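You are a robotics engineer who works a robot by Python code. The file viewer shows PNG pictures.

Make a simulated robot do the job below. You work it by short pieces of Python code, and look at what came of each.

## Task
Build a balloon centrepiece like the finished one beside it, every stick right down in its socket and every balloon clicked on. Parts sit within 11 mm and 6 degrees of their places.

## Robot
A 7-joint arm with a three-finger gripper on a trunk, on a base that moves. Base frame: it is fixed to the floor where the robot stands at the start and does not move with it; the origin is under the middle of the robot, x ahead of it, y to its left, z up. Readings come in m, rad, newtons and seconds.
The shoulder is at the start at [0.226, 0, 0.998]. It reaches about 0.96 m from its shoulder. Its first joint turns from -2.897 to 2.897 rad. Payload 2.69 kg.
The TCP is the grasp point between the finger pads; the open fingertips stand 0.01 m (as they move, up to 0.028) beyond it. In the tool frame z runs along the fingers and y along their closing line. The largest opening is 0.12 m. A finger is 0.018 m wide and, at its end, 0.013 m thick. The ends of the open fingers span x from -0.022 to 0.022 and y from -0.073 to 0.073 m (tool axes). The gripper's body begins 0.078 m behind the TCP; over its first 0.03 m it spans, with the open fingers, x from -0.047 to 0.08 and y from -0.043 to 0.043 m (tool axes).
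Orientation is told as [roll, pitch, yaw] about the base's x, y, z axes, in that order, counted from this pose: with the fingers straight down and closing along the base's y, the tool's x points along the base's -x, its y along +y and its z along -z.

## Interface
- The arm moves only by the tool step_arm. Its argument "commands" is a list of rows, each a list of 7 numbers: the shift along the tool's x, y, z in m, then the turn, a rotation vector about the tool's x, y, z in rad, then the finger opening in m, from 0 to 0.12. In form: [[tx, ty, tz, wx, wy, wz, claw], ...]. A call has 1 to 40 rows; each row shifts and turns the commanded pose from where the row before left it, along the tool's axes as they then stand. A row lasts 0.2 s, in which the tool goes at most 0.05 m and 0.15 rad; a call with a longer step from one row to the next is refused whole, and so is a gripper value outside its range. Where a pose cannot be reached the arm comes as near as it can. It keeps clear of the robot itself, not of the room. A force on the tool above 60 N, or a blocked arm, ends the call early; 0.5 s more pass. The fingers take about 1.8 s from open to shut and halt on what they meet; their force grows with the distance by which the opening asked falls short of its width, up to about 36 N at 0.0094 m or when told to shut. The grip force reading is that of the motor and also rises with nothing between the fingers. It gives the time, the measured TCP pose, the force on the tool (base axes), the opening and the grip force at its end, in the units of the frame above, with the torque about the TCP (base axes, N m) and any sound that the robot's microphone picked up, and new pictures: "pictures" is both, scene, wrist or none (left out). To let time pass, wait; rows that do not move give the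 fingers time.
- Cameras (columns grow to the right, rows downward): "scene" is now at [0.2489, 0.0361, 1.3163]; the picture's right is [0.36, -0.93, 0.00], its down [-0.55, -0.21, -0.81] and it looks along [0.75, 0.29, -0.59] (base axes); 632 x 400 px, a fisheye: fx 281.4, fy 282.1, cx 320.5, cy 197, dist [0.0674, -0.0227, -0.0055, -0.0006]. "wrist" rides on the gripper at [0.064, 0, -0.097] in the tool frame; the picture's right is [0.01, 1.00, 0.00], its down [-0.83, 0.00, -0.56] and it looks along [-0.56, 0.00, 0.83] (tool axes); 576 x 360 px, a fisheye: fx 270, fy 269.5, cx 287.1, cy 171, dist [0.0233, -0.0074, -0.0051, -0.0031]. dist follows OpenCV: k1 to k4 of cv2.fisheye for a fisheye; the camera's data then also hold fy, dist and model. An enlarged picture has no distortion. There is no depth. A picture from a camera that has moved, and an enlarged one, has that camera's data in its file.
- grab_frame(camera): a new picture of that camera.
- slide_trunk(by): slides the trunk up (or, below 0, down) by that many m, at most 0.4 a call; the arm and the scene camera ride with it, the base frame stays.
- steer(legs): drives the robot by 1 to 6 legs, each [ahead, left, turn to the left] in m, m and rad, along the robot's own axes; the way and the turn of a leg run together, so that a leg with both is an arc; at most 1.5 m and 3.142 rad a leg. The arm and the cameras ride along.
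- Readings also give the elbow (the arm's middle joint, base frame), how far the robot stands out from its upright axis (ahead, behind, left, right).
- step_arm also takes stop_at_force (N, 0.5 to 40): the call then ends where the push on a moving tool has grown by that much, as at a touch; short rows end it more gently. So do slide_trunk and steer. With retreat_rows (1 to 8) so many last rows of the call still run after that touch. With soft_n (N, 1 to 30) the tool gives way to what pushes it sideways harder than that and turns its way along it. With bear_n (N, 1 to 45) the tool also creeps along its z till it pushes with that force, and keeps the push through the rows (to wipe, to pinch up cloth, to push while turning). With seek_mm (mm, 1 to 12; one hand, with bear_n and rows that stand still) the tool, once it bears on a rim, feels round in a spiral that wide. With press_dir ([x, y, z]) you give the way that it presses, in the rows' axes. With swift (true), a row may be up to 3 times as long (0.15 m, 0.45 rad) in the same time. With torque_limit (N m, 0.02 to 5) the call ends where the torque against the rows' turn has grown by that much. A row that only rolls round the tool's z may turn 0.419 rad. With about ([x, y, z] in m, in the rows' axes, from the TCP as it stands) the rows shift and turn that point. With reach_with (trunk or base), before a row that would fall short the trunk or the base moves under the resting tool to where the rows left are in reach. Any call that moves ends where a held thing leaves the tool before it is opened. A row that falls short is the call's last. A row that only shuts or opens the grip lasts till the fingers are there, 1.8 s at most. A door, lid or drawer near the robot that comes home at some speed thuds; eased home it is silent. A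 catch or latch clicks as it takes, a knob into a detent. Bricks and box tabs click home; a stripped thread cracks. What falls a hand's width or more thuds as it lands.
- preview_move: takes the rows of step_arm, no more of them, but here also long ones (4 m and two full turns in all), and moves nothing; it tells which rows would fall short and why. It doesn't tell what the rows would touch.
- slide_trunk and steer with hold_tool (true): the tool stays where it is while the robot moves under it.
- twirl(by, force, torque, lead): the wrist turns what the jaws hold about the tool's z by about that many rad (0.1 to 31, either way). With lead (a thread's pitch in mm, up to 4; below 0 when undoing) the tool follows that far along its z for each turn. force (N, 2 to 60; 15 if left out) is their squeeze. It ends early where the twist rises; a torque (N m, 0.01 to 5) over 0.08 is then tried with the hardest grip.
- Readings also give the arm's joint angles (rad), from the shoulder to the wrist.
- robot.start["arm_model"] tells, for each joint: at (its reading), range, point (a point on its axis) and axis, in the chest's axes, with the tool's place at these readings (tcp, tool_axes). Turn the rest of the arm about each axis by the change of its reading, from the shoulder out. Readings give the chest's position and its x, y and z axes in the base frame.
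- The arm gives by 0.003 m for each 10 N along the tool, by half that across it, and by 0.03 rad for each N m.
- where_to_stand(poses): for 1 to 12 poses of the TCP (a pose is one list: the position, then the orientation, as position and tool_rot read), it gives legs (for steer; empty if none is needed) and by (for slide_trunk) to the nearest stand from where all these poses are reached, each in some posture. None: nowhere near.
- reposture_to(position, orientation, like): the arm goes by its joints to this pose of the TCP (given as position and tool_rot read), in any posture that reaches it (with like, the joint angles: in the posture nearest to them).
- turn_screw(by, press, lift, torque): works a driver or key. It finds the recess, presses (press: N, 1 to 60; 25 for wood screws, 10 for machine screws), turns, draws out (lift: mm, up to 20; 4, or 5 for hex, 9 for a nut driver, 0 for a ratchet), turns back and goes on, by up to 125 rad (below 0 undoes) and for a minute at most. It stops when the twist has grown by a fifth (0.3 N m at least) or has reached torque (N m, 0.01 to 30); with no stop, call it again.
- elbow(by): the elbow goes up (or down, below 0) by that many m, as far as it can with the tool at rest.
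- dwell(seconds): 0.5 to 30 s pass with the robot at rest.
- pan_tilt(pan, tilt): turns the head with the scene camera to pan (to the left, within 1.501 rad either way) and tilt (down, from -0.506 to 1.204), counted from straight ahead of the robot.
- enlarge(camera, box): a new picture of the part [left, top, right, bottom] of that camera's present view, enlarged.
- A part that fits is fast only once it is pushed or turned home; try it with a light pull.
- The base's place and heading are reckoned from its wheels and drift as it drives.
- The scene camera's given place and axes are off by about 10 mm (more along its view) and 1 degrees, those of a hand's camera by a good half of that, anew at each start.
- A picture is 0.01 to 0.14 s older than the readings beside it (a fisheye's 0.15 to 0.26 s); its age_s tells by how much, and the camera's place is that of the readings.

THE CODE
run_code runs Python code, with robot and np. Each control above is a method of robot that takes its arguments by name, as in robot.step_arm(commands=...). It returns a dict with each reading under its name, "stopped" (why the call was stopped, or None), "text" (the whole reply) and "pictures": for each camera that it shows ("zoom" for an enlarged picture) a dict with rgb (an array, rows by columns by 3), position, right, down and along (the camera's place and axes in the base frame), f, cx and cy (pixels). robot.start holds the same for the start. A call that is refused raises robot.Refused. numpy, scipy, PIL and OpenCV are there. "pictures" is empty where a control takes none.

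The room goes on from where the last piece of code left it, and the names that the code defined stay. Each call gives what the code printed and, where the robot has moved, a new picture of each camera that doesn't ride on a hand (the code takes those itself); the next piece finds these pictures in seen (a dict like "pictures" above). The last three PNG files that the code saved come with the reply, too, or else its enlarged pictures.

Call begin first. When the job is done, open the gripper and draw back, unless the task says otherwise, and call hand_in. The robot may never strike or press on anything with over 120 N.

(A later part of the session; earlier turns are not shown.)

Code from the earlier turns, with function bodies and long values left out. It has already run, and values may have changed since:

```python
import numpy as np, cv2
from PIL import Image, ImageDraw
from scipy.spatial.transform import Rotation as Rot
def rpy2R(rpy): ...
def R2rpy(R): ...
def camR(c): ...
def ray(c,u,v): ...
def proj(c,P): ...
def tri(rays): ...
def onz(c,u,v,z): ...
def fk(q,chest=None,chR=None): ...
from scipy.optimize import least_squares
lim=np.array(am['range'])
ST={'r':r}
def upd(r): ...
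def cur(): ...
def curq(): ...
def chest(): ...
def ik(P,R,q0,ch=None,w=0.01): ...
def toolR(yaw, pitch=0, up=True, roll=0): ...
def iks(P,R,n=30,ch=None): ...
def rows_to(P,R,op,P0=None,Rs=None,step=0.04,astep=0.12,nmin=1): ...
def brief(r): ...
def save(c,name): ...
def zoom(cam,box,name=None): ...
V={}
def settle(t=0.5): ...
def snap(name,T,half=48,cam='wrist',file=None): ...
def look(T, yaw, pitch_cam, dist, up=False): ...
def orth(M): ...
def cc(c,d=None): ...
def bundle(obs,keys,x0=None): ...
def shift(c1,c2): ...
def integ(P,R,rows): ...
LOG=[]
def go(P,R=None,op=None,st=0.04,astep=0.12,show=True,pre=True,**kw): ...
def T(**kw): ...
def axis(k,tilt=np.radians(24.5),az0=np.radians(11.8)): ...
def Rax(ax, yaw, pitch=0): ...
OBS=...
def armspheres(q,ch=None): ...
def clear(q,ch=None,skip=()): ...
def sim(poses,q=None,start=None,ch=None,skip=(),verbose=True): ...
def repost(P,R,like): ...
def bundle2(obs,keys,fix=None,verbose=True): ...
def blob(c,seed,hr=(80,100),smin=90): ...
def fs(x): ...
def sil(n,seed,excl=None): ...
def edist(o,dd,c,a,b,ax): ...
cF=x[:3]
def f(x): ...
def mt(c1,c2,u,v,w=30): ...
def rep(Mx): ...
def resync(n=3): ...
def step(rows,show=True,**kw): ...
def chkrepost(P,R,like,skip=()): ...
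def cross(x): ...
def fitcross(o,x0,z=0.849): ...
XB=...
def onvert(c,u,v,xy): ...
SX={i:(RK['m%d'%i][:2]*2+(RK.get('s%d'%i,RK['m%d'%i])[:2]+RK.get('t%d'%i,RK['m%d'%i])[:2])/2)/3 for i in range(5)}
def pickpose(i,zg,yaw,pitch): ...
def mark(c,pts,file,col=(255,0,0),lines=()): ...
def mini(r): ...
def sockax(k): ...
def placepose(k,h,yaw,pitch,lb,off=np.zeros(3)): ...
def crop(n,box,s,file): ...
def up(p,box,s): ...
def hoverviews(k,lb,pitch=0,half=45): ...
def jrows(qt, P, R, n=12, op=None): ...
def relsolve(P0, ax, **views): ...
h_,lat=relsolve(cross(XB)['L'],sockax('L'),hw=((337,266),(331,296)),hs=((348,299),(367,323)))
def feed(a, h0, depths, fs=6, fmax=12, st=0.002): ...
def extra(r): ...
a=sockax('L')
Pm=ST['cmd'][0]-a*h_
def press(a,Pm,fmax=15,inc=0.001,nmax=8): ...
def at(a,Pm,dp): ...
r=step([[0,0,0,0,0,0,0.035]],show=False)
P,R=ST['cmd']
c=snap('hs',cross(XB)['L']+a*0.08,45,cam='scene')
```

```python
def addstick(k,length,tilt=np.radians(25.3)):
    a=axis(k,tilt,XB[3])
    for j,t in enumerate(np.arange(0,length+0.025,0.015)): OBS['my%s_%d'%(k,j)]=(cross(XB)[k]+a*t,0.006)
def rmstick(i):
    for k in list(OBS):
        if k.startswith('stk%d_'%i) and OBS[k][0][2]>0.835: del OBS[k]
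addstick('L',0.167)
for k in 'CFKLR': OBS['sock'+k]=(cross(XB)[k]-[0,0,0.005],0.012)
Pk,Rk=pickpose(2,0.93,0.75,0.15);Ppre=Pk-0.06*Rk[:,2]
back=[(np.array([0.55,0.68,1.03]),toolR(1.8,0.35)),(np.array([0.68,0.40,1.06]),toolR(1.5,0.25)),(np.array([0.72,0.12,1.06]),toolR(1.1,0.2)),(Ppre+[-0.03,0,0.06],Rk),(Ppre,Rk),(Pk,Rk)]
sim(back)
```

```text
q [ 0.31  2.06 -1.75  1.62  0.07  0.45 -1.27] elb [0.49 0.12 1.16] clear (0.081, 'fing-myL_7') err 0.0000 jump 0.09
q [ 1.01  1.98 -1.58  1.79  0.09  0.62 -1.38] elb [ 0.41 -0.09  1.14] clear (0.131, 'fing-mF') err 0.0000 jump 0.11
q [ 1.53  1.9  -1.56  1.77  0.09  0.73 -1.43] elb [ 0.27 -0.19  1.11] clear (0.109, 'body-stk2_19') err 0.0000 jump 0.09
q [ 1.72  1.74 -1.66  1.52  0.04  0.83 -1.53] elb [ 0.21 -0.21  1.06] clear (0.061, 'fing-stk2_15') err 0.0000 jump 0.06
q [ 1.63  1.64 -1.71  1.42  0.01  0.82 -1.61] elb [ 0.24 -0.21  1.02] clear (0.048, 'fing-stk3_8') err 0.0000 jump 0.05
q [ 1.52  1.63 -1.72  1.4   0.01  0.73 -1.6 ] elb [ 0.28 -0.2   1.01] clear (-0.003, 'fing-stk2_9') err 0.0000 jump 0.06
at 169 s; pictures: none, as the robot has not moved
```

```python
for P,R in back[:-1]: r=go(P,R,op=0.035,show=False);print(r['joint angles'],r['elbow'],r['stopped'])
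print([ (l[0]*1000).round(1) for l in LOG[-5:]],np.mean([l[1] for l in LOG[-5:]],0))
settle()
c=snap('t',Pk,110)
mark(c,[[*SX[2],0.83],[*SX[2],0.93],[*SX[2],0.987]],'a.png')
```

```text
[0.319, 2.028, -1.721, 1.621, -0.028, 0.457, -1.199] [0.5014, 0.1205, 1.1534] None
[1.007, 1.913, -1.532, 1.784, -0.049, 0.616, -1.265] [0.4186, -0.0936, 1.1164] None
[1.527, 1.836, -1.504, 1.77, -0.044, 0.735, -1.325] [0.272, -0.1917, 1.0923] None
[1.714, 1.682, -1.597, 1.506, -0.07, 0.829, -1.459] [0.2069, -0.2168, 1.0347] None
[1.628, 1.576, -1.637, 1.414, -0.126, 0.827, -1.522] [0.2386, -0.213, 0.9986] None
[array([ 2.6, -2.1, -0.6]), array([ 0.3,  1. , -0.8]), array([ 0.2, -0.7, -0.5]), array([ 2.3, -0.2, -1.7]), array([ 1.8, -0.1, -1.4])] [-0.0003 -0.0001  0.    ]
at 178 s; pictures: scene, a.png
```

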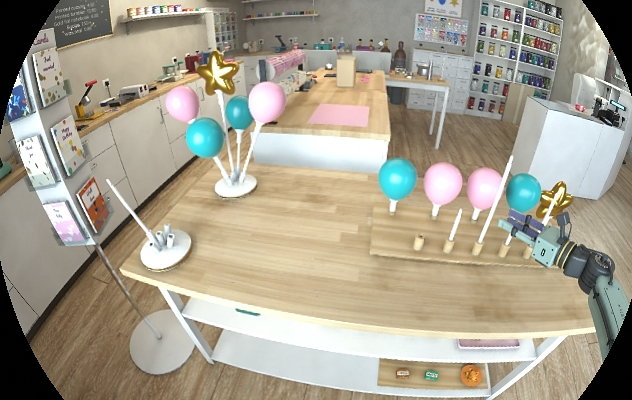

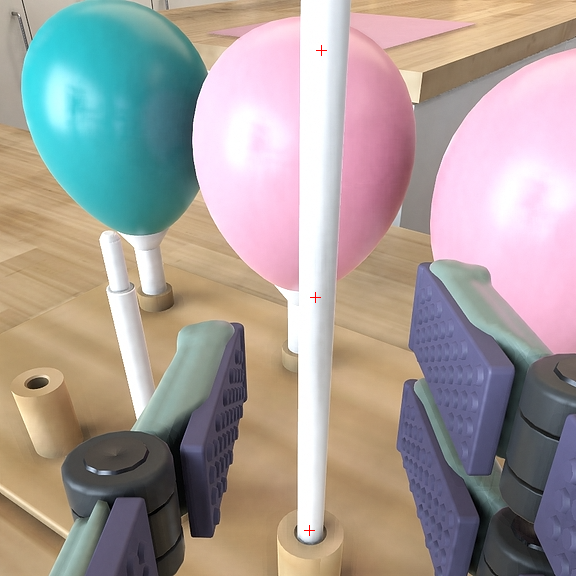

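```python
resync(5)
def grab(Pk,Rk,lift=0.058):
    r=go(Pk,Rk,st=0.01,stop_at_force=3,show=False);mini(r)
    assert not r['stopped']
    r=step([[0,0,0,0,0,0,0.0]],show=False);r=settle();mini(r)
    r=go(Pk+[0,0,lift],st=0.01,stop_at_force=8,show=False);mini(r)
    assert not r['stopped']
grab(Pk,Rk);rmstick(2)
LB=0.93-0.788;PIT=0.15
fwd=[(Pk+[-0.07,0,0.12],Rk),(np.array([0.70,0.14,1.07]),toolR(1.1,0.15)),(np.array([0.66,0.42,1.07]),toolR(1.55,0.15)),(np.array([0.56,0.68,1.05]),toolR(1.8,0.15)),placepose('C',0.04,1.8,PIT,LB),placepose('C',0.012,1.8,PIT,LB)]
sim(fwd+[placepose('C',-0.035,1.8,PIT,LB)])
```

```text
ok F [0.2, -0.3, 0.7] T [-0.01, -0.01, 0.0] P [0.806, -0.0766, 0.931] op 0.0347 grip 0.0 {}
ok F [0.19, -0.15, 0.35] T [-0.01, 0.01, 0.0] P [0.8061, -0.0766, 0.9309] op 0.009 grip 35.4 {}
ok F [0.6, 0.2, 0.1] T [-0.03, 0.0, 0.0] P [0.8054, -0.0757, 0.9896] op 0.009 grip 36.0 {}
q [ 1.72  1.73 -1.53  1.61 -0.1   0.74 -1.35] elb [ 0.2  -0.21  1.07] clear (0.087, 'fing-stk3_8') err 0.0000 jump 0.08
q [ 1.57  1.77 -1.47  1.88 -0.07  0.66 -1.31] elb [ 0.26 -0.2   1.08] clear (0.134, 'fing-stk1_8') err 0.0000 jump 0.06
q [ 0.99  1.8  -1.49  1.84 -0.06  0.58 -1.31] elb [ 0.43 -0.1   1.09] clear (0.174, 'body-stk1_8') err 0.0000 jump 0.09
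q [ 0.36  1.8  -1.59  1.64 -0.08  0.4  -1.3 ] elb [0.52 0.1  1.09] clear (0.122, 'fing-mF') err 0.0000 jump 0.10
q [ 0.16  1.78 -1.64  1.51 -0.09  0.33 -1.3 ] elb [0.53 0.17 1.08] clear (0.107, 'body-mF') err 0.0000 jump 0.10
q [ 0.16  1.72 -1.65  1.52 -0.11  0.32 -1.34] elb [0.53 0.17 1.06] clear (0.1, 'fing-myL_8') err 0.0000 jump 0.06
q [ 0.16  1.62 -1.67  1.52 -0.15  0.3  -1.4 ] elb [0.53 0.17 1.02] clear (0.074, 'fing-sockR') err 0.0000 jump 0.05
at 185 s; pictures: scene
```

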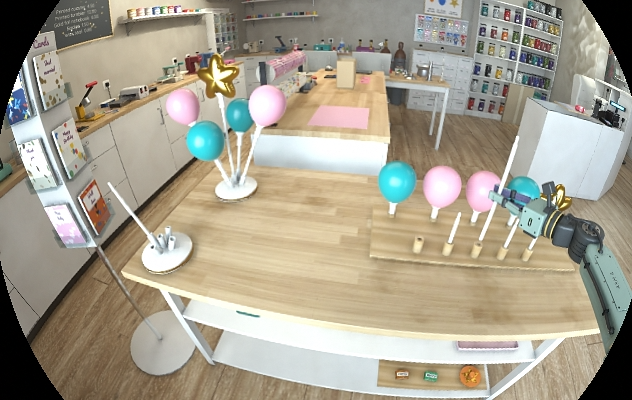

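```python
for P,R in fwd[:-1]: r=go(P,R,show=False);print(r['joint angles'],r['elbow'],r['stopped'])
go(*fwd[-1],st=0.01,stop_at_force=3);settle()
hoverviews('C',LB,PIT)
```

```text
[1.723, 1.724, -1.515, 1.611, -0.126, 0.74, -1.328] [0.2035, -0.2114, 1.0663] None
[1.566, 1.772, -1.442, 1.881, -0.099, 0.656, -1.271] [0.2582, -0.2004, 1.0755] None
[0.984, 1.782, -1.468, 1.831, -0.108, 0.581, -1.26] [0.4322, -0.0959, 1.0768] None
[0.349, 1.803, -1.573, 1.63, -0.126, 0.403, -1.243] [0.5239, 0.1059, 1.08] None
[0.152, 1.792, -1.63, 1.499, -0.12, 0.339, -1.255] [0.5256, 0.1725, 1.0759] None
position:[0.5408, 0.7543, 1.005] | tool_rot:[-0.012, 1.418, -1.357] | force:[0.2, 0.4, -0.5] | wrist_torque:[0.01, 0.01, -0.01] | opening:0.009 | grip_force:35.4 | joint angles:[0.154, 1.735, -1.637, 1.511, -0.147, 0.325, -1.288] | elbow:[0.5314, 0.1709, 1.0576] {"joints allow a turn about the tool's z of": [5.236, -2.443]}
   meas-cmd mm [-1.1  0.1  0.8] rad [-0.003  0.001 -0.004]
wrist pred {'C': array([331., 291.]), 'K': array([599., 316.]), 'L': array([341.,  56.]), 'F': array([ 68., 281.]), 'R': array([318., 621.])} foot [324. 254.]
scene pred {'C': array([364., 329.]), 'K': array([458., 246.]), 'L': array([242., 322.]), 'F': array([268., 436.]), 'R': array([495., 351.])} foot [344. 300.]
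at 194 s; pictures: scene, a.png, b.png
```

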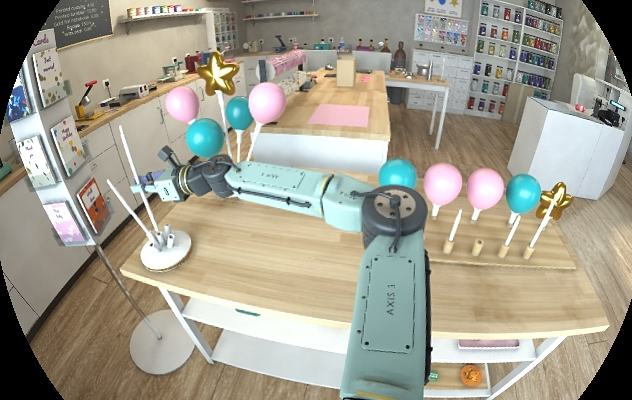

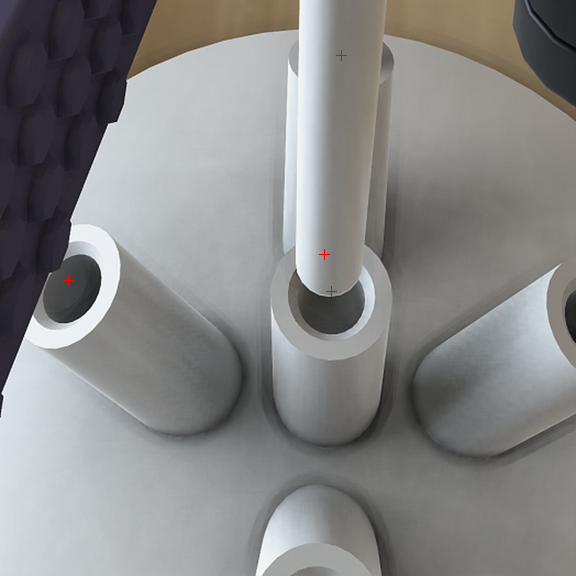

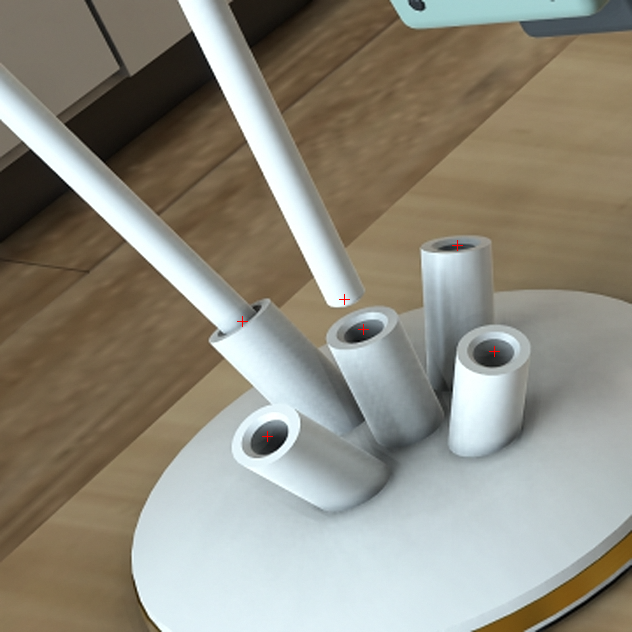

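```python
a=sockax('C')
h_,lat=relsolve(cross(XB)['C'],a,hw=((329,266),(331,302)),hs=((346,297),(362,328)))
assert np.linalg.norm(lat)<0.003
go(ST['cmd'][0]-lat,show=False);Pm=ST['cmd'][0]-a*h_
dm=feed(a,h_,[0.005,0.015,0.028,0.040])
if dm>0.028: press(a,Pm,11,inc=0.002,nmax=4)
```

```text
height mm 12.7 lateral mm (base) [-0.5  0.1  0. ] tool [ 0.  -0.5  0.2] res [ 0.5  0.7 -1.5  0. ]
aim 5.0 got 5.1  Fax -0.3 Flat(tool) [ 0.1 -0.2  0.9] T [-0.01  0.03 -0.03]  
aim 15.0 got 13.5  Fax 0.1 Flat(tool) [ 0.2 -0.1  1.6] T [-0.01  0.19  0.05]  
aim 28.0 got 27.0  Fax -0.4 Flat(tool) [ 0.1 -0.1  0.5] T [0.01 0.14 0.03]  
aim 40.0 got 32.2 STOP Fax 0.5 Flat(tool) [ 0.1 -0.1  0.7] T [ 0.01  0.07 -0.03]  
cmd 34.2 got 32.2 Fax 6.2 Flat [-0.  -0.1 -0.2]   
cmd 36.2 got 33.5 Fax 9.3 Flat [ 0.1 -0.   0.6]   
cmd 38.2 got 33.5 Fax 12.6 Flat [0.1 0.3 0.6]
at 208 s; pictures: scene
```

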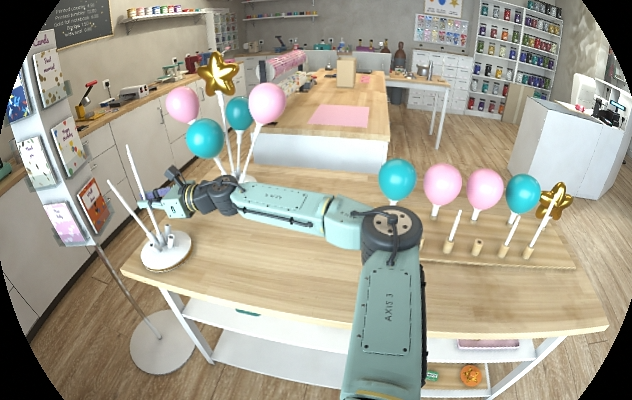

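```python
def release(a,Pm,dp=0.0335,back=0.06,op=0.03):
    at(a,Pm,dp)
    r=step([[0,0,0,0,0,0,op]],show=False);mini(r)
    P,R=ST['cmd']
    r=go(P-back*R[:,2],st=0.015,show=False);mini(r)
release(a,Pm);addstick('C',0.248)
Pk,Rk=pickpose(1,0.88,0.9,0.2);Ppre=Pk-0.06*Rk[:,2]
back=[(np.array([0.58,0.62,1.02]),toolR(1.8,0.2)),(np.array([0.68,0.40,1.04]),toolR(1.5,0.2)),(np.array([0.72,0.12,1.04]),toolR(1.15,0.2)),(Ppre+[-0.02,0,0.06],Rk),(Ppre,Rk),(Pk,Rk)]
sim(back)
```

```text
cmd 33.5 got 33.4 Fax 3.2  
ok F [0.48, -0.04, 0.69] T [0.0, -0.02, 0.01] P [0.5422, 0.7549, 0.9562] op 0.0295 grip 0.0 {}
ok F [-0.6, -0.1, -0.8] T [-0.05, 0.0, -0.02] P [0.5559, 0.6967, 0.9661] op 0.0301 grip 0.0 {}
q [ 0.49  1.78 -1.58  1.7  -0.17  0.49 -1.25] elb [0.52 0.05 1.07] clear (0.083, 'fing-myC_9') err 0.0000 jump 0.06
q [ 1.01  1.79 -1.51  1.81 -0.15  0.58 -1.25] elb [ 0.43 -0.1   1.08] clear (0.142, 'fing-mF') err 0.0000 jump 0.08
q [ 1.5   1.74 -1.49  1.75 -0.16  0.79 -1.29] elb [ 0.28 -0.2   1.06] clear (0.133, 'fing-stk1_8') err 0.0000 jump 0.08
q [ 1.65  1.6  -1.59  1.59 -0.22  0.83 -1.42] elb [ 0.23 -0.21  1.01] clear (0.068, 'fing-stk1_8') err 0.0000 jump 0.05
q [ 1.59  1.51 -1.65  1.51 -0.26  0.83 -1.5 ] elb [ 0.25 -0.21  0.97] clear (0.054, 'fing-stk2_2') err 0.0000 jump 0.05
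q [ 1.48  1.49 -1.66  1.5  -0.27  0.73 -1.49] elb [ 0.29 -0.2   0.97] clear (-0.004, 'fing-stk1_6') err 0.0000 jump 0.06
at 211 s; pictures: scene
```

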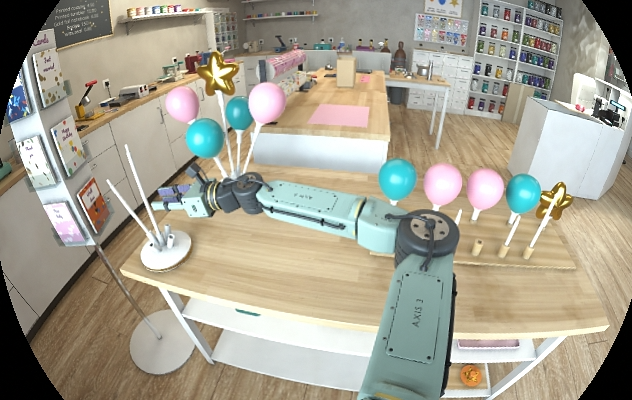

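```python
for P,R in back[:-1]: r=go(P,R,op=0.035,show=False);print(r['joint angles'],r['elbow'],r['stopped'])
print([ (l[0]*1000).round(1) for l in LOG[-7:]],np.mean([l[1] for l in LOG[-7:]],0))
resync(7)
settle()
c=snap('t',Pk,110)
mark(c,[[*SX[1],0.83],[*SX[1],0.88],[*SX[1],0.906]],'a.png')
```

```text
[0.497, 1.78, -1.581, 1.702, -0.155, 0.485, -1.264] [0.5149, 0.0523, 1.0696] None
[1.014, 1.791, -1.518, 1.82, -0.134, 0.579, -1.271] [0.4269, -0.1032, 1.0768] None
[1.506, 1.737, -1.487, 1.749, -0.154, 0.794, -1.297] [0.2804, -0.196, 1.0618] None
[1.646, 1.614, -1.604, 1.588, -0.197, 0.833, -1.431] [0.2348, -0.2128, 1.0102] None
[1.583, 1.51, -1.649, 1.506, -0.251, 0.834, -1.497] [0.2514, -0.21, 0.9707] None
[array([-0.2,  0.8, -1.8]), array([ 0. ,  0.4, -0.9]), array([-0.7, -0.2, -0.6]), array([-1.1,  0.1, -0.1]), array([-1.5, -0.3, -1.1]), array([-0.2,  0.1, -1.6]), array([ 0.7, -0.2, -2.1])] [0.0025 0.0004 0.0007]
at 219 s; pictures: scene, a.png
```

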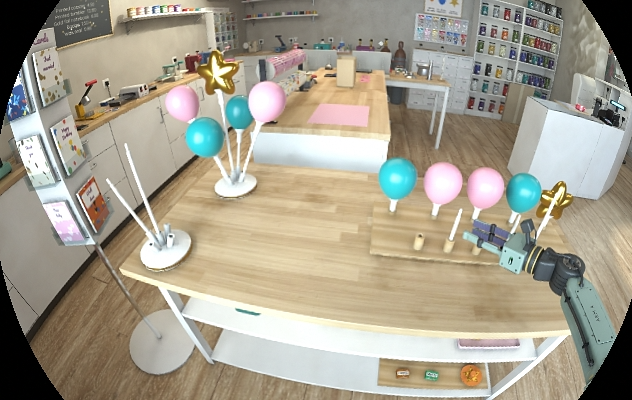

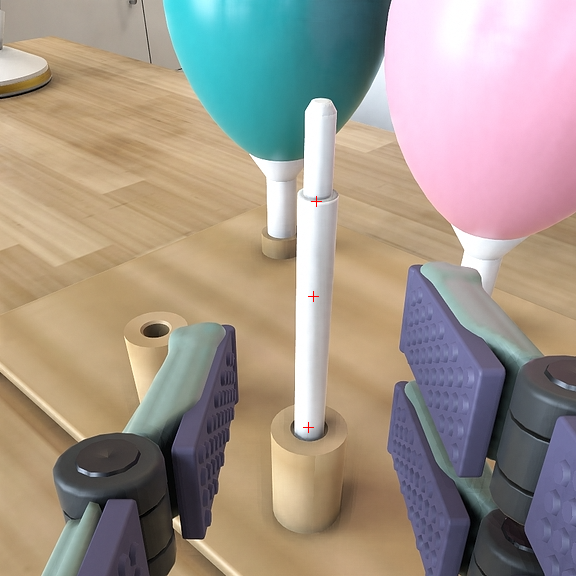

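```python
grab(Pk,Rk);rmstick(1)
LB=0.88-0.788;PIT=0.2
fwd=[(Pk+[-0.06,0,0.14],Rk),(np.array([0.70,0.16,1.04]),toolR(1.15,0.2)),(np.array([0.66,0.42,1.04]),toolR(1.55,0.2))]
Pq,Rq=placepose('K',0.04,1.8,PIT,LB)
fwd+=[(Pq-0.1*Rq[:,2],Rq),(Pq,Rq),placepose('K',0.012,1.8,PIT,LB)]
sim(fwd+[placepose('K',-0.035,1.8,PIT,LB)])
```

```text
ok F [0.6, 0.3, -0.1] T [0.0, 0.01, -0.01] P [0.7941, 0.0073, 0.8813] op 0.0345 grip 0.1 {}
ok F [0.49, -0.55, 0.25] T [0.01, -0.09, -0.01] P [0.7942, 0.0072, 0.8813] op 0.0092 grip 35.9 {}
ok F [-0.2, -0.1, -0.7] T [0.03, -0.03, -0.01] P [0.7936, 0.0066, 0.9388] op 0.0092 grip 36.0 {}
q [ 1.65  1.71 -1.53  1.7  -0.18  0.73 -1.31] elb [ 0.23 -0.21  1.05] clear (0.1, 'body-stk3_8') err 0.0000 jump 0.07
q [ 1.52  1.75 -1.48  1.88 -0.16  0.67 -1.27] elb [ 0.28 -0.2   1.07] clear (0.161, 'fing-bal1') err 0.0000 jump 0.06
q [ 0.98  1.78 -1.51  1.84 -0.15  0.58 -1.25] elb [ 0.43 -0.1   1.08] clear (0.17, 'fing-bal0') err 0.0000 jump 0.09
q [ 0.19  1.66 -1.67  1.12 -0.05  0.82 -1.06] elb [0.53 0.16 1.03] clear (0.031, 'fing-mF') err 0.0000 jump 0.16
q [-0.04  1.63 -1.68  0.95 -0.05  0.76 -1.06] elb [0.52 0.24 1.02] clear (0.001, 'cam-mF') err 0.0000 jump 0.08
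q [-0.01  1.6  -1.69  1.02 -0.06  0.71 -1.09] elb [0.52 0.23 1.01] clear (0.011, 'cam-mF') err 0.0000 jump 0.07
q [ 0.02  1.53 -1.69  1.11 -0.08  0.65 -1.15] elb [0.53 0.22 0.98] clear (0.025, 'cam-mF') err 0.0000 jump 0.05
at 227 s; pictures: scene
```

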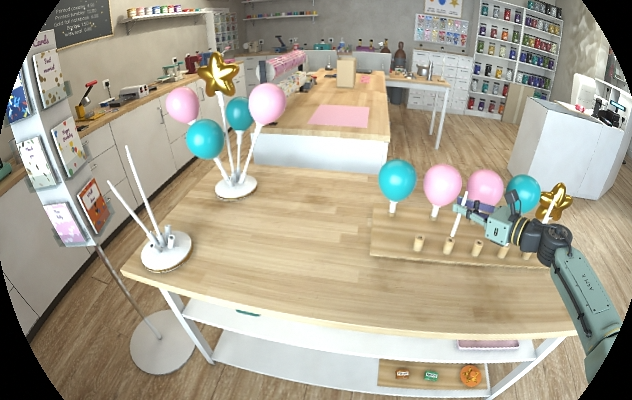

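```python
OBS['mF']=(cF,0.059)
for yw in (1.55,1.45,1.35):
    Pq,Rq=placepose('K',0.035,yw,PIT,LB)
    f2=fwd[:2]+[(np.array([0.62,0.45,1.02]),toolR(1.5,0.2)),(Pq-0.1*Rq[:,2],Rq),(Pq,Rq),placepose('K',0.012,yw,PIT,LB)]
    print(yw);sim(f2+[placepose('K',-0.035,yw,PIT,LB)])
```

```text
1.55
q [ 1.65  1.71 -1.53  1.7  -0.18  0.73 -1.31] elb [ 0.23 -0.21  1.05] clear (0.1, 'body-stk3_8') err 0.0000 jump 0.07
q [ 1.52  1.75 -1.48  1.88 -0.16  0.67 -1.27] elb [ 0.28 -0.2   1.07] clear (0.161, 'fing-bal1') err 0.0000 jump 0.06
q [ 0.99  1.8  -1.54  2.02 -0.16  0.36 -1.23] elb [ 0.43 -0.1   1.09] clear (0.173, 'fing-bal0') err 0.0000 jump 0.09
q [ 0.32  1.88 -1.77  1.52  0.01  0.36 -0.91] elb [0.52 0.12 1.1 ] clear (0.069, 'fing-mF') err 0.0000 jump 0.12
q [ 0.05  1.81 -1.84  1.27 -0.    0.34 -0.9 ] elb [0.52 0.21 1.08] clear (0.035, 'cam-mF') err 0.0000 jump 0.09
q [ 0.06  1.78 -1.83  1.31 -0.02  0.3  -0.92] elb [0.52 0.2  1.07] clear (0.043, 'cam-mF') err 0.0000 jump 0.05
q [ 0.08  1.7  -1.83  1.39 -0.04  0.22 -0.98] elb [0.53 0.2  1.04] clear (0.03, 'fing-myC_4') err 0.0000 jump 0.04
1.45
q [ 1.65  1.71 -1.53  1.7  -0.18  0.73 -1.31] elb [ 0.23 -0.21  1.05] clear (0.1, 'body-stk3_8') err 0.0000 jump 0.07
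q [ 1.52  1.75 -1.48  1.88 -0.16  0.67 -1.27] elb [ 0.28 -0.2   1.07] clear (0.161, 'fing-bal1') err 0.0000 jump 0.06
q [ 0.99  1.8  -1.54  2.02 -0.16  0.36 -1.23] elb [ 0.43 -0.1   1.09] clear (0.173, 'fing-bal0') err 0.0000 jump 0.09
q [ 0.32  1.99 -1.82  1.62  0.07  0.2  -0.85] elb [0.51 0.12 1.14] clear (0.079, 'fing-mF') err 0.0000 jump 0.12
q [ 0.04  1.91 -1.92  1.35  0.05  0.2  -0.83] elb [0.51 0.21 1.11] clear (0.044, 'cam-mF') err 0.0000 jump 0.10
q [ 0.05  1.88 -1.91  1.39  0.04  0.15 -0.86] elb [0.52 0.21 1.1 ] clear (0.044, 'fing-myC_7') err 0.0000 jump 0.04
q [ 0.07  1.79 -1.9   1.47  0.    0.07 -0.91] elb [0.52 0.2  1.07] clear (0.027, 'fing-myC_4') err 0.0000 jump 0.04
1.35
q [ 1.65  1.71 -1.53  1.7  -0.18  0.73 -1.31] elb [ 0.23 -0.21  1.05] clear (0.1, 'body-stk3_8') err 0.0000 jump 0.07
q [ 1.52  1.75 -1.48  1.88 -0.16  0.67 -1.27] elb [ 0.28 -0.2   1.07] clear (0.161, 'fing-bal1') err 0.0000 jump 0.06
q [ 0.99  1.8  -1.54  2.02 -0.16  0.36 -1.23] elb [ 0.43 -0.1   1.09] clear (0.173, 'fing-bal0') err 0.0000 jump 0.09
q [ 0.3   2.12 -1.88  1.7   0.15  0.07 -0.8 ] elb [0.49 0.13 1.18] clear (0.088, 'fing-mF') err 0.0000 jump 0.13
q [ 0.    2.02 -2.02  1.41  0.15  0.08 -0.79] elb [0.5  0.22 1.14] clear (0.049, 'fing-myC_8') err 0.0000 jump 0.11
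q [ 0.01  1.98 -2.01  1.45  0.13  0.03 -0.81] elb [0.5  0.22 1.13] clear (0.04, 'fing-myC_7') err 0.0000 jump 0.05
q [ 0.04  1.89 -1.98  1.53  0.08 -0.06 -0.85] elb [0.51 0.21 1.1 ] clear (0.023, 'fing-myC_4') err 0.0000 jump 0.05
at 227 s; pictures: none, as the robot has not moved
```

```python
yw=1.55
Pq,Rq=placepose('K',0.035,yw,PIT,LB)
f2=fwd[:2]+[(np.array([0.62,0.45,1.02]),toolR(1.5,0.2)),(Pq-0.1*Rq[:,2],Rq),(Pq,Rq),placepose('K',0.012,yw,PIT,LB)]
for P,R in f2[:-2]: r=go(P,R,show=False);print(r['joint angles'],r['elbow'],r['stopped'])
r=go(*f2[-2],st=0.02,show=False);mini(r)
go(*f2[-1],st=0.01,stop_at_force=3);settle()
hoverviews('K',LB,PIT)
```

```text
[1.646, 1.728, -1.529, 1.698, -0.168, 0.733, -1.307] [0.2314, -0.2092, 1.052] None
[1.52, 1.768, -1.484, 1.885, -0.143, 0.665, -1.272] [0.2736, -0.1959, 1.0728] None
[0.984, 1.808, -1.536, 2.016, -0.173, 0.353, -1.215] [0.4325, -0.094, 1.0811] None
[0.312, 1.887, -1.772, 1.51, -0.003, 0.361, -0.885] [0.5205, 0.1157, 1.1022] None
ok F [0.0, -0.1, -1.1] T [-0.02, 0.02, -0.02] P [0.6352, 0.7705, 0.96] op 0.0092 grip 35.4 {}
position:[0.6242, 0.7695, 0.9408] | tool_rot:[-0.973, 1.063, -2.545] | force:[0.2, 0.7, -0.1] | wrist_torque:[-0.02, 0.02, -0.04] | opening:0.0092 | grip_force:36.0 | joint angles:[0.056, 1.784, -1.836, 1.306, -0.037, 0.3, -0.894] | elbow:[0.5219, 0.2052, 1.0659] {"joints allow a turn about the tool's z of": [4.712, -2.793]}
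   meas-cmd mm [ 0.3  0.6 -2.2] rad [-0.007  0.    -0.003]
wrist pred {'C': array([ 35., 403.]), 'K': array([344., 288.]), 'L': array([ 23., 121.]), 'F': array([-229.,  521.]), 'R': array([ 82., 800.])} foot [357. 248.]
scene pred {'C': array([269., 407.]), 'K': array([363., 324.]), 'L': array([148., 399.]), 'F': array([173., 514.]), 'R': array([400., 429.])} foot [365. 291.]
at 236 s; pictures: scene, a.png, b.png
```

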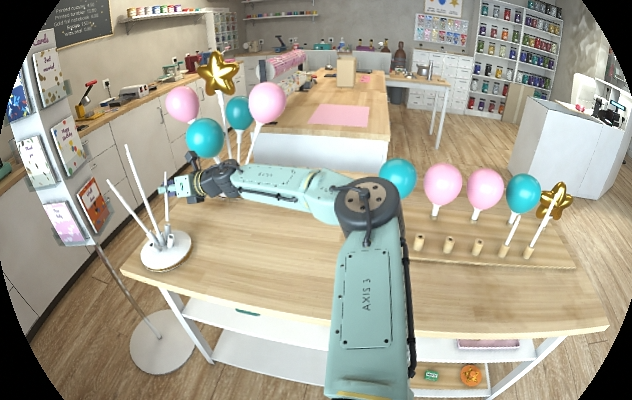

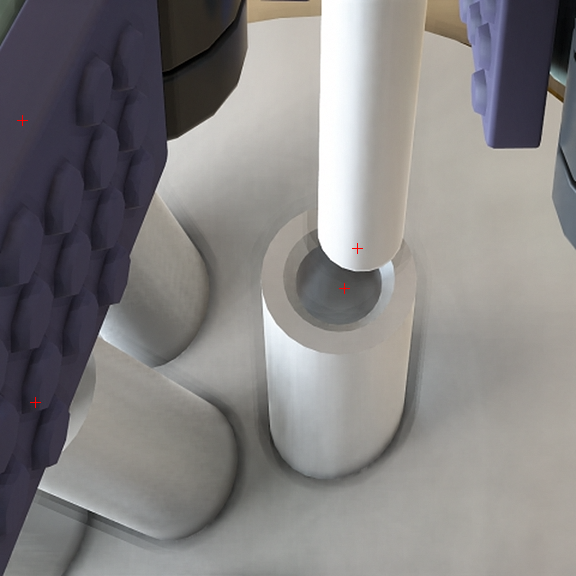

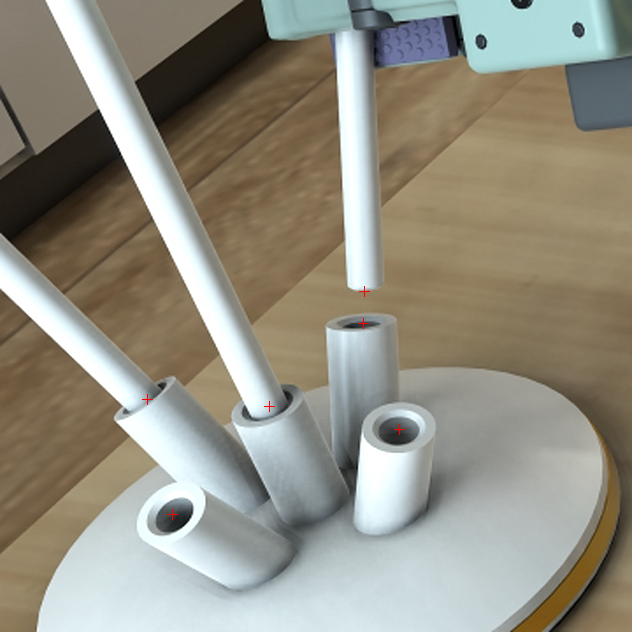

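```python
a=sockax('K')
h_,lat=relsolve(cross(XB)['K'],a,hw=((361,233),(338,281)),hs=((365,287),(362,322)))
assert np.linalg.norm(lat)<0.004
go(ST['cmd'][0]-lat,show=False);Pm=ST['cmd'][0]-a*h_
dm=feed(a,h_,[0.005,0.015,0.028,0.040])
if dm>0.028: press(a,Pm,11,inc=0.002,nmax=4)
```

```text
height mm 10.5 lateral mm (base) [ 2.3  0.9 -1.1] tool [0.2 2.5 1. ] res [-0.1 -0.1  0.4  0.1]
aim 5.0 got 5.8  Fax -0.4 Flat(tool) [0.2 0.  1.1] T [ 0.03  0.13 -0.03]  
aim 15.0 got 16.2  Fax -0.3 Flat(tool) [0.1 0.  0.6] T [-0.01  0.05 -0.05]  
aim 28.0 got 28.8  Fax 0.2 Flat(tool) [ 0.1 -0.1  0.6] T [-0.01  0.02 -0.04]  
aim 40.0 got 35.6 STOP Fax 0.6 Flat(tool) [0.2 0.5 1.2] T [-0.02  0.09 -0.06]  
cmd 37.6 got 35.6 Fax 4.2 Flat [0.2 0.1 1. ]   
cmd 39.6 got 35.7 Fax 7.9 Flat [0.4 0.3 2.1]   
cmd 41.6 got 35.8 Fax 11.3 Flat [ 0.4 -0.7  2. ]
at 249 s; pictures: scene
```

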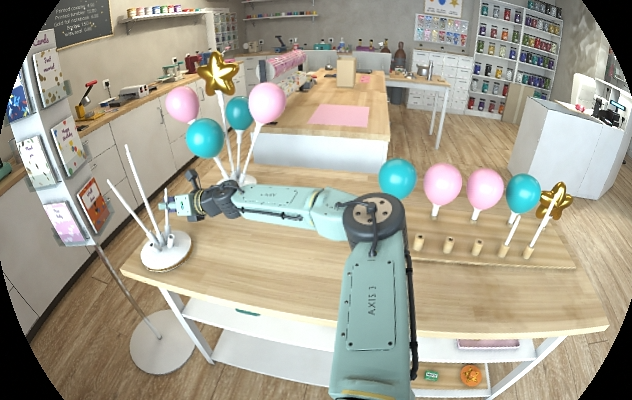

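```python
release(a,Pm,dp=0.0365);addstick('K',0.087)
settle()
BX={i:np.array([0.916+0.0192*i,0.1855-0.1325*i]) for i in range(5)}
Rk=toolR(0.9,0.25)
back=[(np.array([0.63,0.58,1.0]),toolR(1.6,0.25)),(np.array([0.72,0.33,1.03]),toolR(1.4,0.25)),(np.array([0.80,0.08,0.98]),Rk),(np.array([*BX[0],0.83])-0.09*Rk[:,2]+[0,0,0.04],Rk)]
sim(back)
```

```text
cmd 36.5 got 35.7 Fax 2.4  
ok F [0.51, 0.68, 0.66] T [-0.01, 0.03, -0.02] P [0.6048, 0.766, 0.9] op 0.0298 grip 0.1 {}
ok F [0.2, 0.4, 0.6] T [0.01, -0.03, 0.03] P [0.6085, 0.7065, 0.9166] op 0.0302 grip 0.0 {}
q [ 0.6   1.82 -1.62  1.77 -0.24  0.35 -1.15] elb [0.5  0.02 1.09] clear (0.09, 'fing-myK_6') err 0.0000 jump 0.09
q [ 1.1   1.78 -1.52  1.75 -0.21  0.66 -1.21] elb [ 0.4  -0.13  1.08] clear (0.148, 'body-bal0') err 0.0000 jump 0.09
q [ 1.42  1.71 -1.6   1.64 -0.26  0.58 -1.26] elb [ 0.31 -0.19  1.05] clear (0.073, 'fing-bal1') err 0.0000 jump 0.07
q [ 1.22  1.56 -1.68  1.46 -0.31  0.54 -1.36] elb [ 0.37 -0.16  0.99] clear (0.005, 'fing-bal1') err 0.0000 jump 0.07
at 253 s; pictures: scene
```

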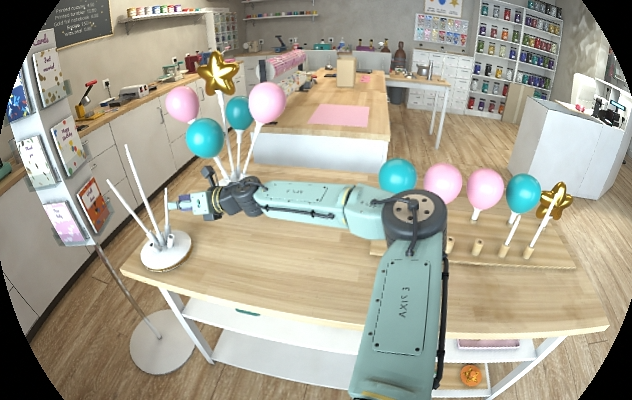

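```python
Rk=toolR(0.1,0.0)
back=[(np.array([0.63,0.58,1.0]),toolR(1.6,0.25)),(np.array([0.74,0.33,1.0]),toolR(1.0,0.15)),(np.array([0.78,0.20,0.95]),toolR(0.3,0.05)),(np.array([0.825,0.177,0.885]),Rk)]
sim(back)
```

```text
q [ 0.6   1.82 -1.62  1.77 -0.24  0.35 -1.15] elb [0.5  0.02 1.09] clear (0.09, 'fing-myK_6') err 0.0000 jump 0.09
q [ 1.17  1.8  -1.61  2.02 -0.24  0.03 -1.15] elb [ 0.38 -0.14  1.08] clear (0.147, 'fing-bal0') err 0.0000 jump 0.10
q [ 1.24  1.78 -1.79  2.22 -0.18 -0.81 -1.21] elb [ 0.36 -0.16  1.07] clear (0.072, 'fing-bal0') err 0.0000 jump 0.14
q [ 1.11  1.6  -1.9   2.06 -0.32 -1.03 -1.21] elb [ 0.41 -0.14  1.  ] clear (0.028, 'fing-bal0') err 0.0000 jump 0.08
at 253 s; pictures: none, as the robot has not moved
```

```python
def ikn(P,R,q0=None,elbz=1.05):
    # normal wrist branch: joint 5 near zero, elbow near a height
    q0=curq() if q0 is None else q0;c,C=chest()
    def f(q):
        t,Rq,pts=fk(q,c,C)
        return np.r_[(t-P)*10,Rot.from_matrix(Rq@R.T).as_rotvec()*3,0.004*(q-q0),0.02*q[4],0.1*(pts[3][2]-elbz)]
    qs=q0.copy();qs[6]+=qs[4];qs[4]=0
    s=least_squares(f,np.clip(qs,lim[:,0]+0.06,lim[:,1]-0.06),bounds=(lim[:,0]+0.05,lim[:,1]-0.05))
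    t,Rq,pts=fk(s.x,c,C);return s.x,np.linalg.norm(t-P),pts
def goj(P,R,op=None,elbz=1.05,minc=0.02,skip=(),n=None,dry=False):
    P=np.array(P,float);qt,e,pts=ikn(P,R,elbz=elbz);q0=curq()
    w=min(clear(q0+(qt-q0)*t,skip=skip) for t in np.linspace(0,1,15))
    if n is None: n=int(np.clip(np.abs(qt-q0).max()/0.08,4,18))
    rows=jrows(qt,P,R,n,op);t=robot.preview_move(commands=rows)['text']
    print('goj',qt.round(2),'err %.4f'%e,'elbow',pts[3].round(2),w,len(rows),t[:90])
    if dry: return
    assert e<0.002 and w[0]>minc and t.startswith('every row')
    r=step(rows,show=False);print('   now',r['joint angles'],r['elbow'],r['stopped']);return r
go(*back[0],op=0.04,show=False)
goj(*back[1]);goj(*back[2])
go(*back[3],st=0.02,show=False);settle()
snap('kA',[*BX[0],0.825],50,file='a.png');snap('kAw',[*BX[0],0.86],130,file='b.png')
```

```text
goj [ 1.18  1.81 -1.61  2.02 -0.02  0.03 -1.35] err 0.0000 elbow [ 0.38 -0.14  1.08] (0.136, 'fing-mF') 7 every row is in reach
   now [1.169, 1.805, -1.613, 2.018, -0.279, 0.028, -1.101] [0.383, -0.1408, 1.0798] None
goj [ 1.26  1.72 -1.74  2.22 -0.14 -0.8  -1.3 ] err 0.0000 elbow [ 0.36 -0.16  1.04] (0.072, 'fing-bal0') 10 every row is in reach
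   now [1.246, 1.765, -1.777, 2.213, -0.178, -0.803, -1.229] [0.3629, -0.1582, 1.0587] None
at 260 s; pictures: scene, a.png, b.png
```

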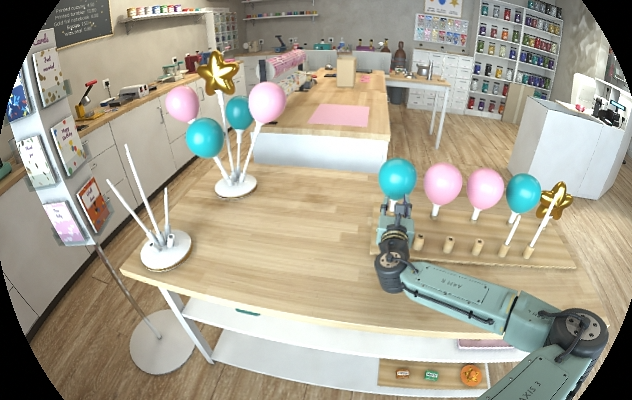

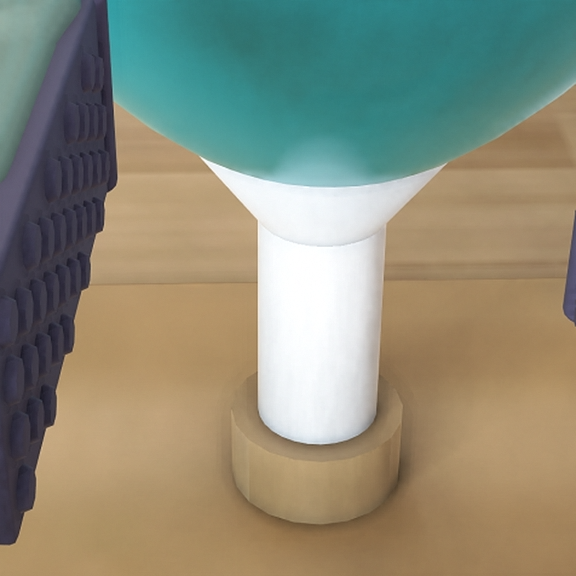

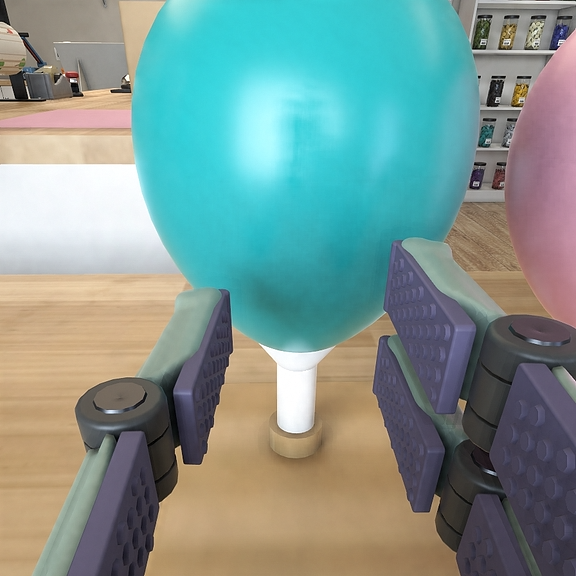

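```python
c0,e=T(kA=(318,412),rA=(109,240),rB=(151,243));print(c0,e)
c0b,e=T(kA=(322,220),rB=(146,213),rA=(108,210));print(c0b,e)
def prof(n,xy,pl,pr):
    k=cc(n);ctr=onvert(k,(pl[0]+pr[0])/2,(pl[1]+pr[1])/2,xy)
    o,d1=ray(k,*pl);o,d2=ray(k,*pr);return ctr[2].round(4),round(np.arccos(d1@d2)*np.linalg.norm(ctr-o),4)
xy=c0[:2]
print('stem bottom',prof('kA',xy,(258,410),(377,412)),'stem top',prof('kA',xy,(258,219),(386,221)),'flare',prof('kA',xy,(201,157),(446,163)))
print('collar top',prof('kA',xy,(231,415),(403,417)),'collar foot',prof('kA',xy,(233,476),(399,478)))
k=blob(V['rA_f'],(275,100),smin=70)
for v in range(58,150,6):
    row=k[np.abs(k[:,1]-v)<0.5]
    if len(row)>1: print(prof('rA_f',xy,(row[:,0].min()-0.5,v),(row[:,0].max()+0.5,v)),end=' ')
print()
# pads in the tool frame
def totool(n,u,v,y):
    P,R=V[n]['tcp'];o,dd=ray(cc(n),u,v);o=R.T@(o-P);dd=R.T@dd;return (o+dd*(y-o[1])/dd[1]).round(4)
print('op 0.04 upper pad',[totool('kAw',*p,0.0205) for p in[(391,243),(385,305),(450,322),(440,412)]])
print('lower pad',[totool('kAw',*p,0.0205) for p in[(378,338),(373,390),(424,440),(418,511)]])
print('thumb',[totool('kAw',*p,-0.0205) for p in[(229,291),(232,350),(193,390),(203,462)]])
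```

```text
[0.9152 0.1871 0.7988] [0.0024, 0.001, 0.0021]
[0.9202 0.1877 0.8298] [0.0019, 0.0016, 0.0006]
stem bottom (np.float64(0.8018), np.float64(0.0176)) stem top (np.float64(0.8347), np.float64(0.0174)) flare (np.float64(0.844), np.float64(0.0324))
collar top (np.float64(0.8008), np.float64(0.0255)) collar foot (np.float64(0.789), np.float64(0.0254))
(np.float64(0.9725), np.float64(0.037)) (np.float64(0.9648), np.float64(0.0651)) (np.float64(0.957), np.float64(0.0816)) (np.float64(0.9491), np.float64(0.0924)) (np.float64(0.9411), np.float64(0.0996)) (np.float64(0.9329), np.float64(0.1058)) (np.float64(0.9246), np.float64(0.1083)) (np.float64(0.916), np.float64(0.1096)) (np.float64(0.9073), np.float64(0.1084)) (np.float64(0.8984), np.float64(0.1059)) (np.float64(0.8893), np.float64(0.1019)) (np.float64(0.88), np.float64(0.0939)) (np.float64(0.8704), np.float64(0.0842)) (np.float64(0.8606), np.float64(0.07)) (np.float64(0.8504), np.float64(0.0498)) (np.float64(0.8399), np.float64(0.0101)) 
op 0.04 upper pad [array([0.0186, 0.0205, 0.036 ]), array([0.0023, 0.0205, 0.0334]), array([ 0.0215,  0.0205, -0.0167]), array([ 0.0062,  0.0205, -0.0212])]
lower pad [array([-0.0098,  0.0205,  0.0369]), array([-0.0268,  0.0205,  0.0344]), array([-0.004 ,  0.0205, -0.0166]), array([-0.0185,  0.0205, -0.0218])]
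thumb [array([ 0.012 , -0.0205,  0.0188]), array([-0.0033, -0.0205,  0.0174]), array([ 0.0163, -0.0205, -0.0299]), array([ 0.0011, -0.0205, -0.0291])]
at 260 s; pictures: none, as the robot has not moved
```

```python
R2=toolR(-0.8,0.1);P2=np.array([*c0[:2],0.885])-0.10*R2[:,2]
go(ST['cmd'][0]+[-0.02,0.02,0.0],show=False)
sim([(P2,R2)])
go(P2,R2,op=0.05,st=0.02,show=False);brief(settle())
snap('kB',[*c0[:2],0.825],50,file='a.png')
P,R=cur()
c=snap('gs',P+R@[0,0,-0.1],65,cam='scene')
mark(c,[P+R@[x,0,z] for x in(0,-0.047) for z in(0.027,0,-0.078,-0.14,-0.235)],'b.png')
```

```text
q [ 0.34  1.54 -1.75  1.44  0.19 -2.01 -1.33] elb [0.53 0.1  0.98] clear (0.034, 'fing-bal0') err 0.0001 jump 0.17
position:[0.849, 0.2595, 0.8962] | tool_rot:[0.045, 1.47, 2.384] | force:[-0.1, -0.2, -0.1] | wrist_torque:[-0.03, 0.0, -0.02] | opening:0.0501 | grip_force:0.0 | joint angles:[0.347, 1.487, -1.679, 1.424, 0.099, -2.009, -1.396] | elbow:[0.5326, 0.101, 0.9632] {'mean force': [-0.05, 0.01, -0.1]}
at 264 s; pictures: scene, a.png, b.png
```

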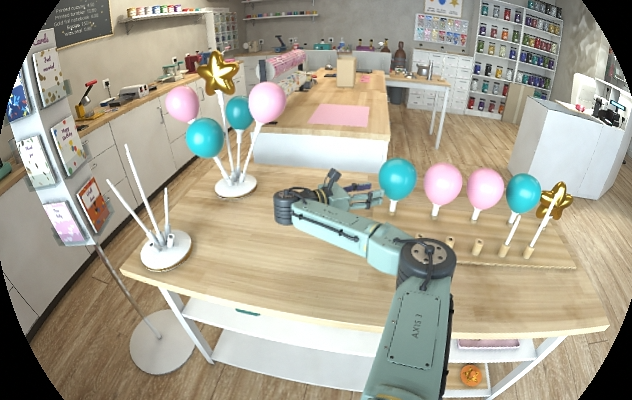

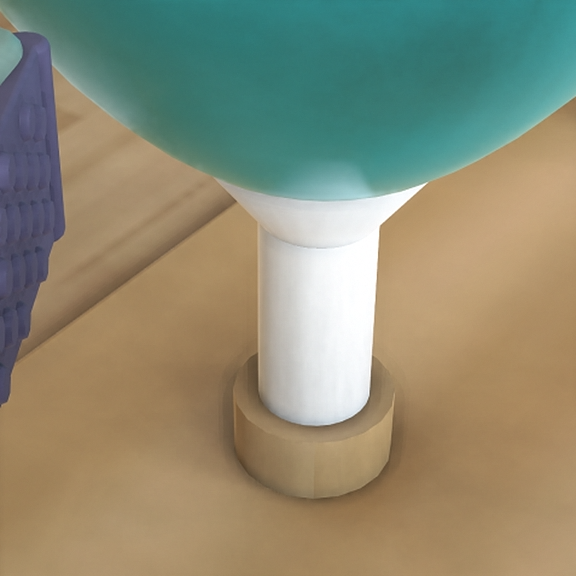

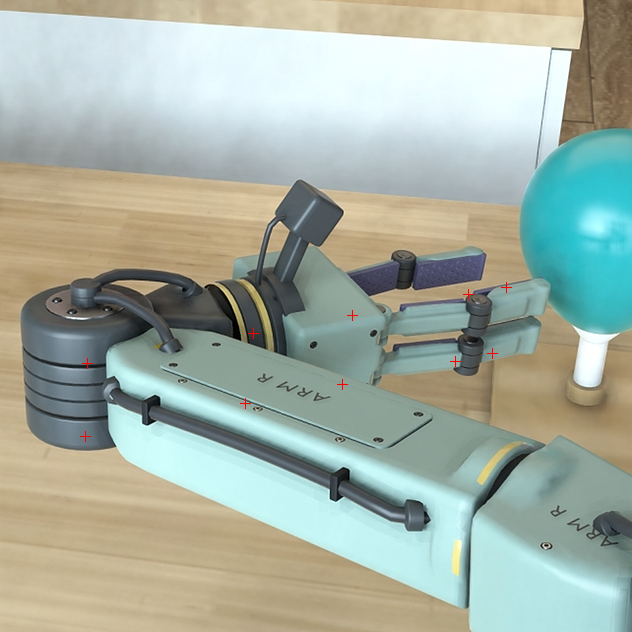

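```python
cb,e=T(kA=(317.5,411),kB=(314,394));ct,e2=T(kA=(322,220),kB=(319,221));print(cb,e,ct,e2)
xy=(cb[:2]+ct[:2])/2;BX[0]=xy
print('A: bottom',prof('kA',xy,(258,410),(377,412)),'top',prof('kA',xy,(258,219),(386,221)),'flare',prof('kA',xy,(201,157),(446,163)),'collar',prof('kA',xy,(231,415),(403,417)),prof('kA',xy,(233,476),(399,478)))
print('B: bottom',prof('kB',xy,(258,393),(370,395)),'top',prof('kB',xy,(258,220),(379,222)),'flare',prof('kB',xy,(214,177),(428,182)),'collar',prof('kB',xy,(233,397),(395,399)),prof('kB',xy,(235,452),(391,454)))
# pads: fit both sides together from the 0.04 opening
for y in (0.019,0.020,0.021,0.022,0.023):
    print(y,'up',totool('kAw',391,243,y),totool('kAw',450,322,y),'lo',totool('kAw',373,390,y),'th',totool('kAw',229,291,y-0.0415),totool('kAw',232,350,y-0.0415))
save(V['t_f'],'a.png')
Image.fromarray(V['dAs']['rgb']).save('b.png')
```

```text
[0.9189 0.1882 0.7995] [0.0006, 0.0006] [0.9189 0.1882 0.8331] [0.0006, 0.0006]
A: bottom (np.float64(0.7988), np.float64(0.018)) top (np.float64(0.8325), np.float64(0.0178)) flare (np.float64(0.842), np.float64(0.0331)) collar (np.float64(0.7979), np.float64(0.0261)) (np.float64(0.7858), np.float64(0.0259))
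B: bottom (np.float64(0.8003), np.float64(0.0179)) top (np.float64(0.8337), np.float64(0.0176)) flare (np.float64(0.8409), np.float64(0.0305)) collar (np.float64(0.7994), np.float64(0.0259)) (np.float64(0.7873), np.float64(0.0257))
0.019 up [0.0207 0.019  0.0291] [ 0.0234  0.019  -0.0207] lo [-0.0222  0.019   0.0276] th [ 0.0057 -0.0225  0.0342] [-0.0118 -0.0225  0.0325]
0.02 up [0.0193 0.02   0.0337] [ 0.0221  0.02   -0.018 ] lo [-0.0252  0.02    0.0322] th [ 0.0089 -0.0215  0.0265] [-0.0076 -0.0215  0.0249]
0.021 up [0.0179 0.021  0.0383] [ 0.0208  0.021  -0.0154] lo [-0.0283  0.021   0.0367] th [ 0.012  -0.0205  0.0188] [-0.0033 -0.0205  0.0174]
0.022 up [0.0165 0.022  0.0429] [ 0.0195  0.022  -0.0127] lo [-0.0314  0.022   0.0412] th [ 0.0152 -0.0195  0.0111] [ 0.001  -0.0195  0.0098]
0.023 up [0.0151 0.023  0.0475] [ 0.0183  0.023  -0.0101] lo [-0.0344  0.023   0.0458] th [ 0.0184 -0.0185  0.0034] [ 0.0052 -0.0185  0.0022]
at 264 s; pictures: a.png, b.png
```

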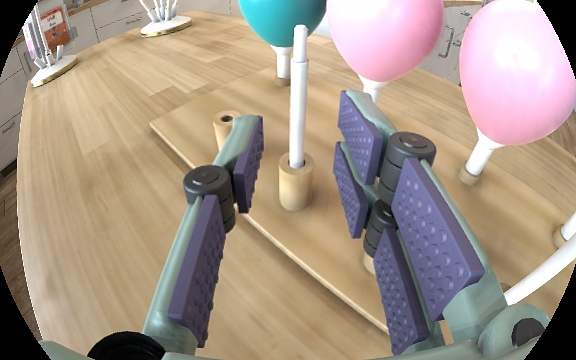

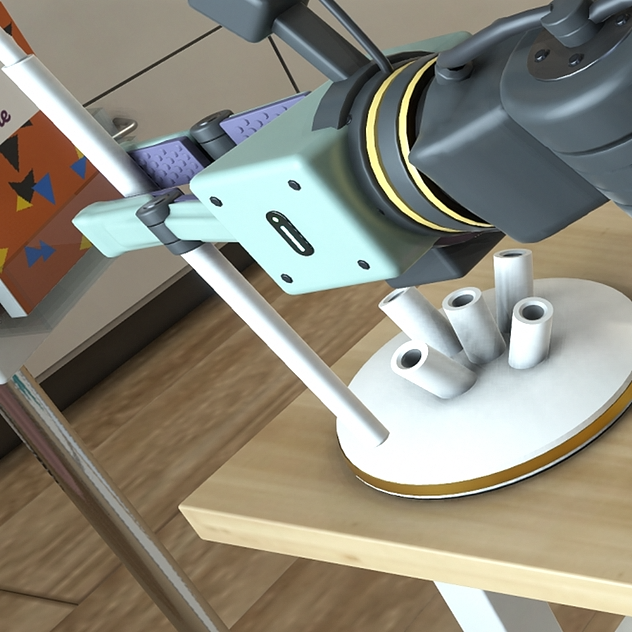

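```python
ZB=0.016;PB=0.3
def cuppose(xy,zref,yaw,dy=0.0,p=None):
    R=toolR(yaw,PB if p is None else p);return np.array([*xy,zref])-ZB*R[:,2]+dy*R[:,1],R
YB=0.0
Pk,Rk=cuppose(BX[0],0.8140,YB)
hz=np.array([np.cos(YB),np.sin(YB),0])
go(Pk-0.075*hz+[0,0,0.05],Rk,op=0.04,st=0.02,show=False)
r=go(Pk-0.05*hz+[0,0,0.003],Rk,st=0.01,stop_at_force=4);settle()
print([ (l[0]*1000).round(1) for l in LOG[-6:]],np.mean([l[1] for l in LOG[-6:]],0))
c=snap('t',[*BX[0],0.815],80);mark(c,[[*BX[0],z] for z in(0.799,0.833)],'a.png')
snap('ts',[*BX[0],0.83],35,cam='scene',file='b.png')
```

```text
position:[0.8568, 0.1883, 0.8219] | tool_rot:[-0.005, 1.273, 3.133] | force:[-0.8, -0.4, -0.3] | wrist_torque:[0.0, -0.04, -0.01] | opening:0.04 | grip_force:0.1 | joint angles:[1.002, 1.478, -1.778, 1.92, 0.093, -1.058, -1.548] | elbow:[0.4346, -0.1035, 0.9573] {"joints allow a turn about the tool's z of": [6.109, -2.269]}
   meas-cmd mm [3.2 0.1 0.2] rad [ 0.001 -0.002 -0.004]
[array([1.6, 0.3, 0.1]), array([ 1.8,  0.2, -0.2]), array([ 1.2, -0.6,  1.6]), array([3.1, 1. , 1. ]), array([ 1.9, -0.2,  1.3]), array([3.2, 0.1, 0.2])] [-0.001  -0.0013 -0.0015]
at 269 s; pictures: scene, a.png, b.png
```

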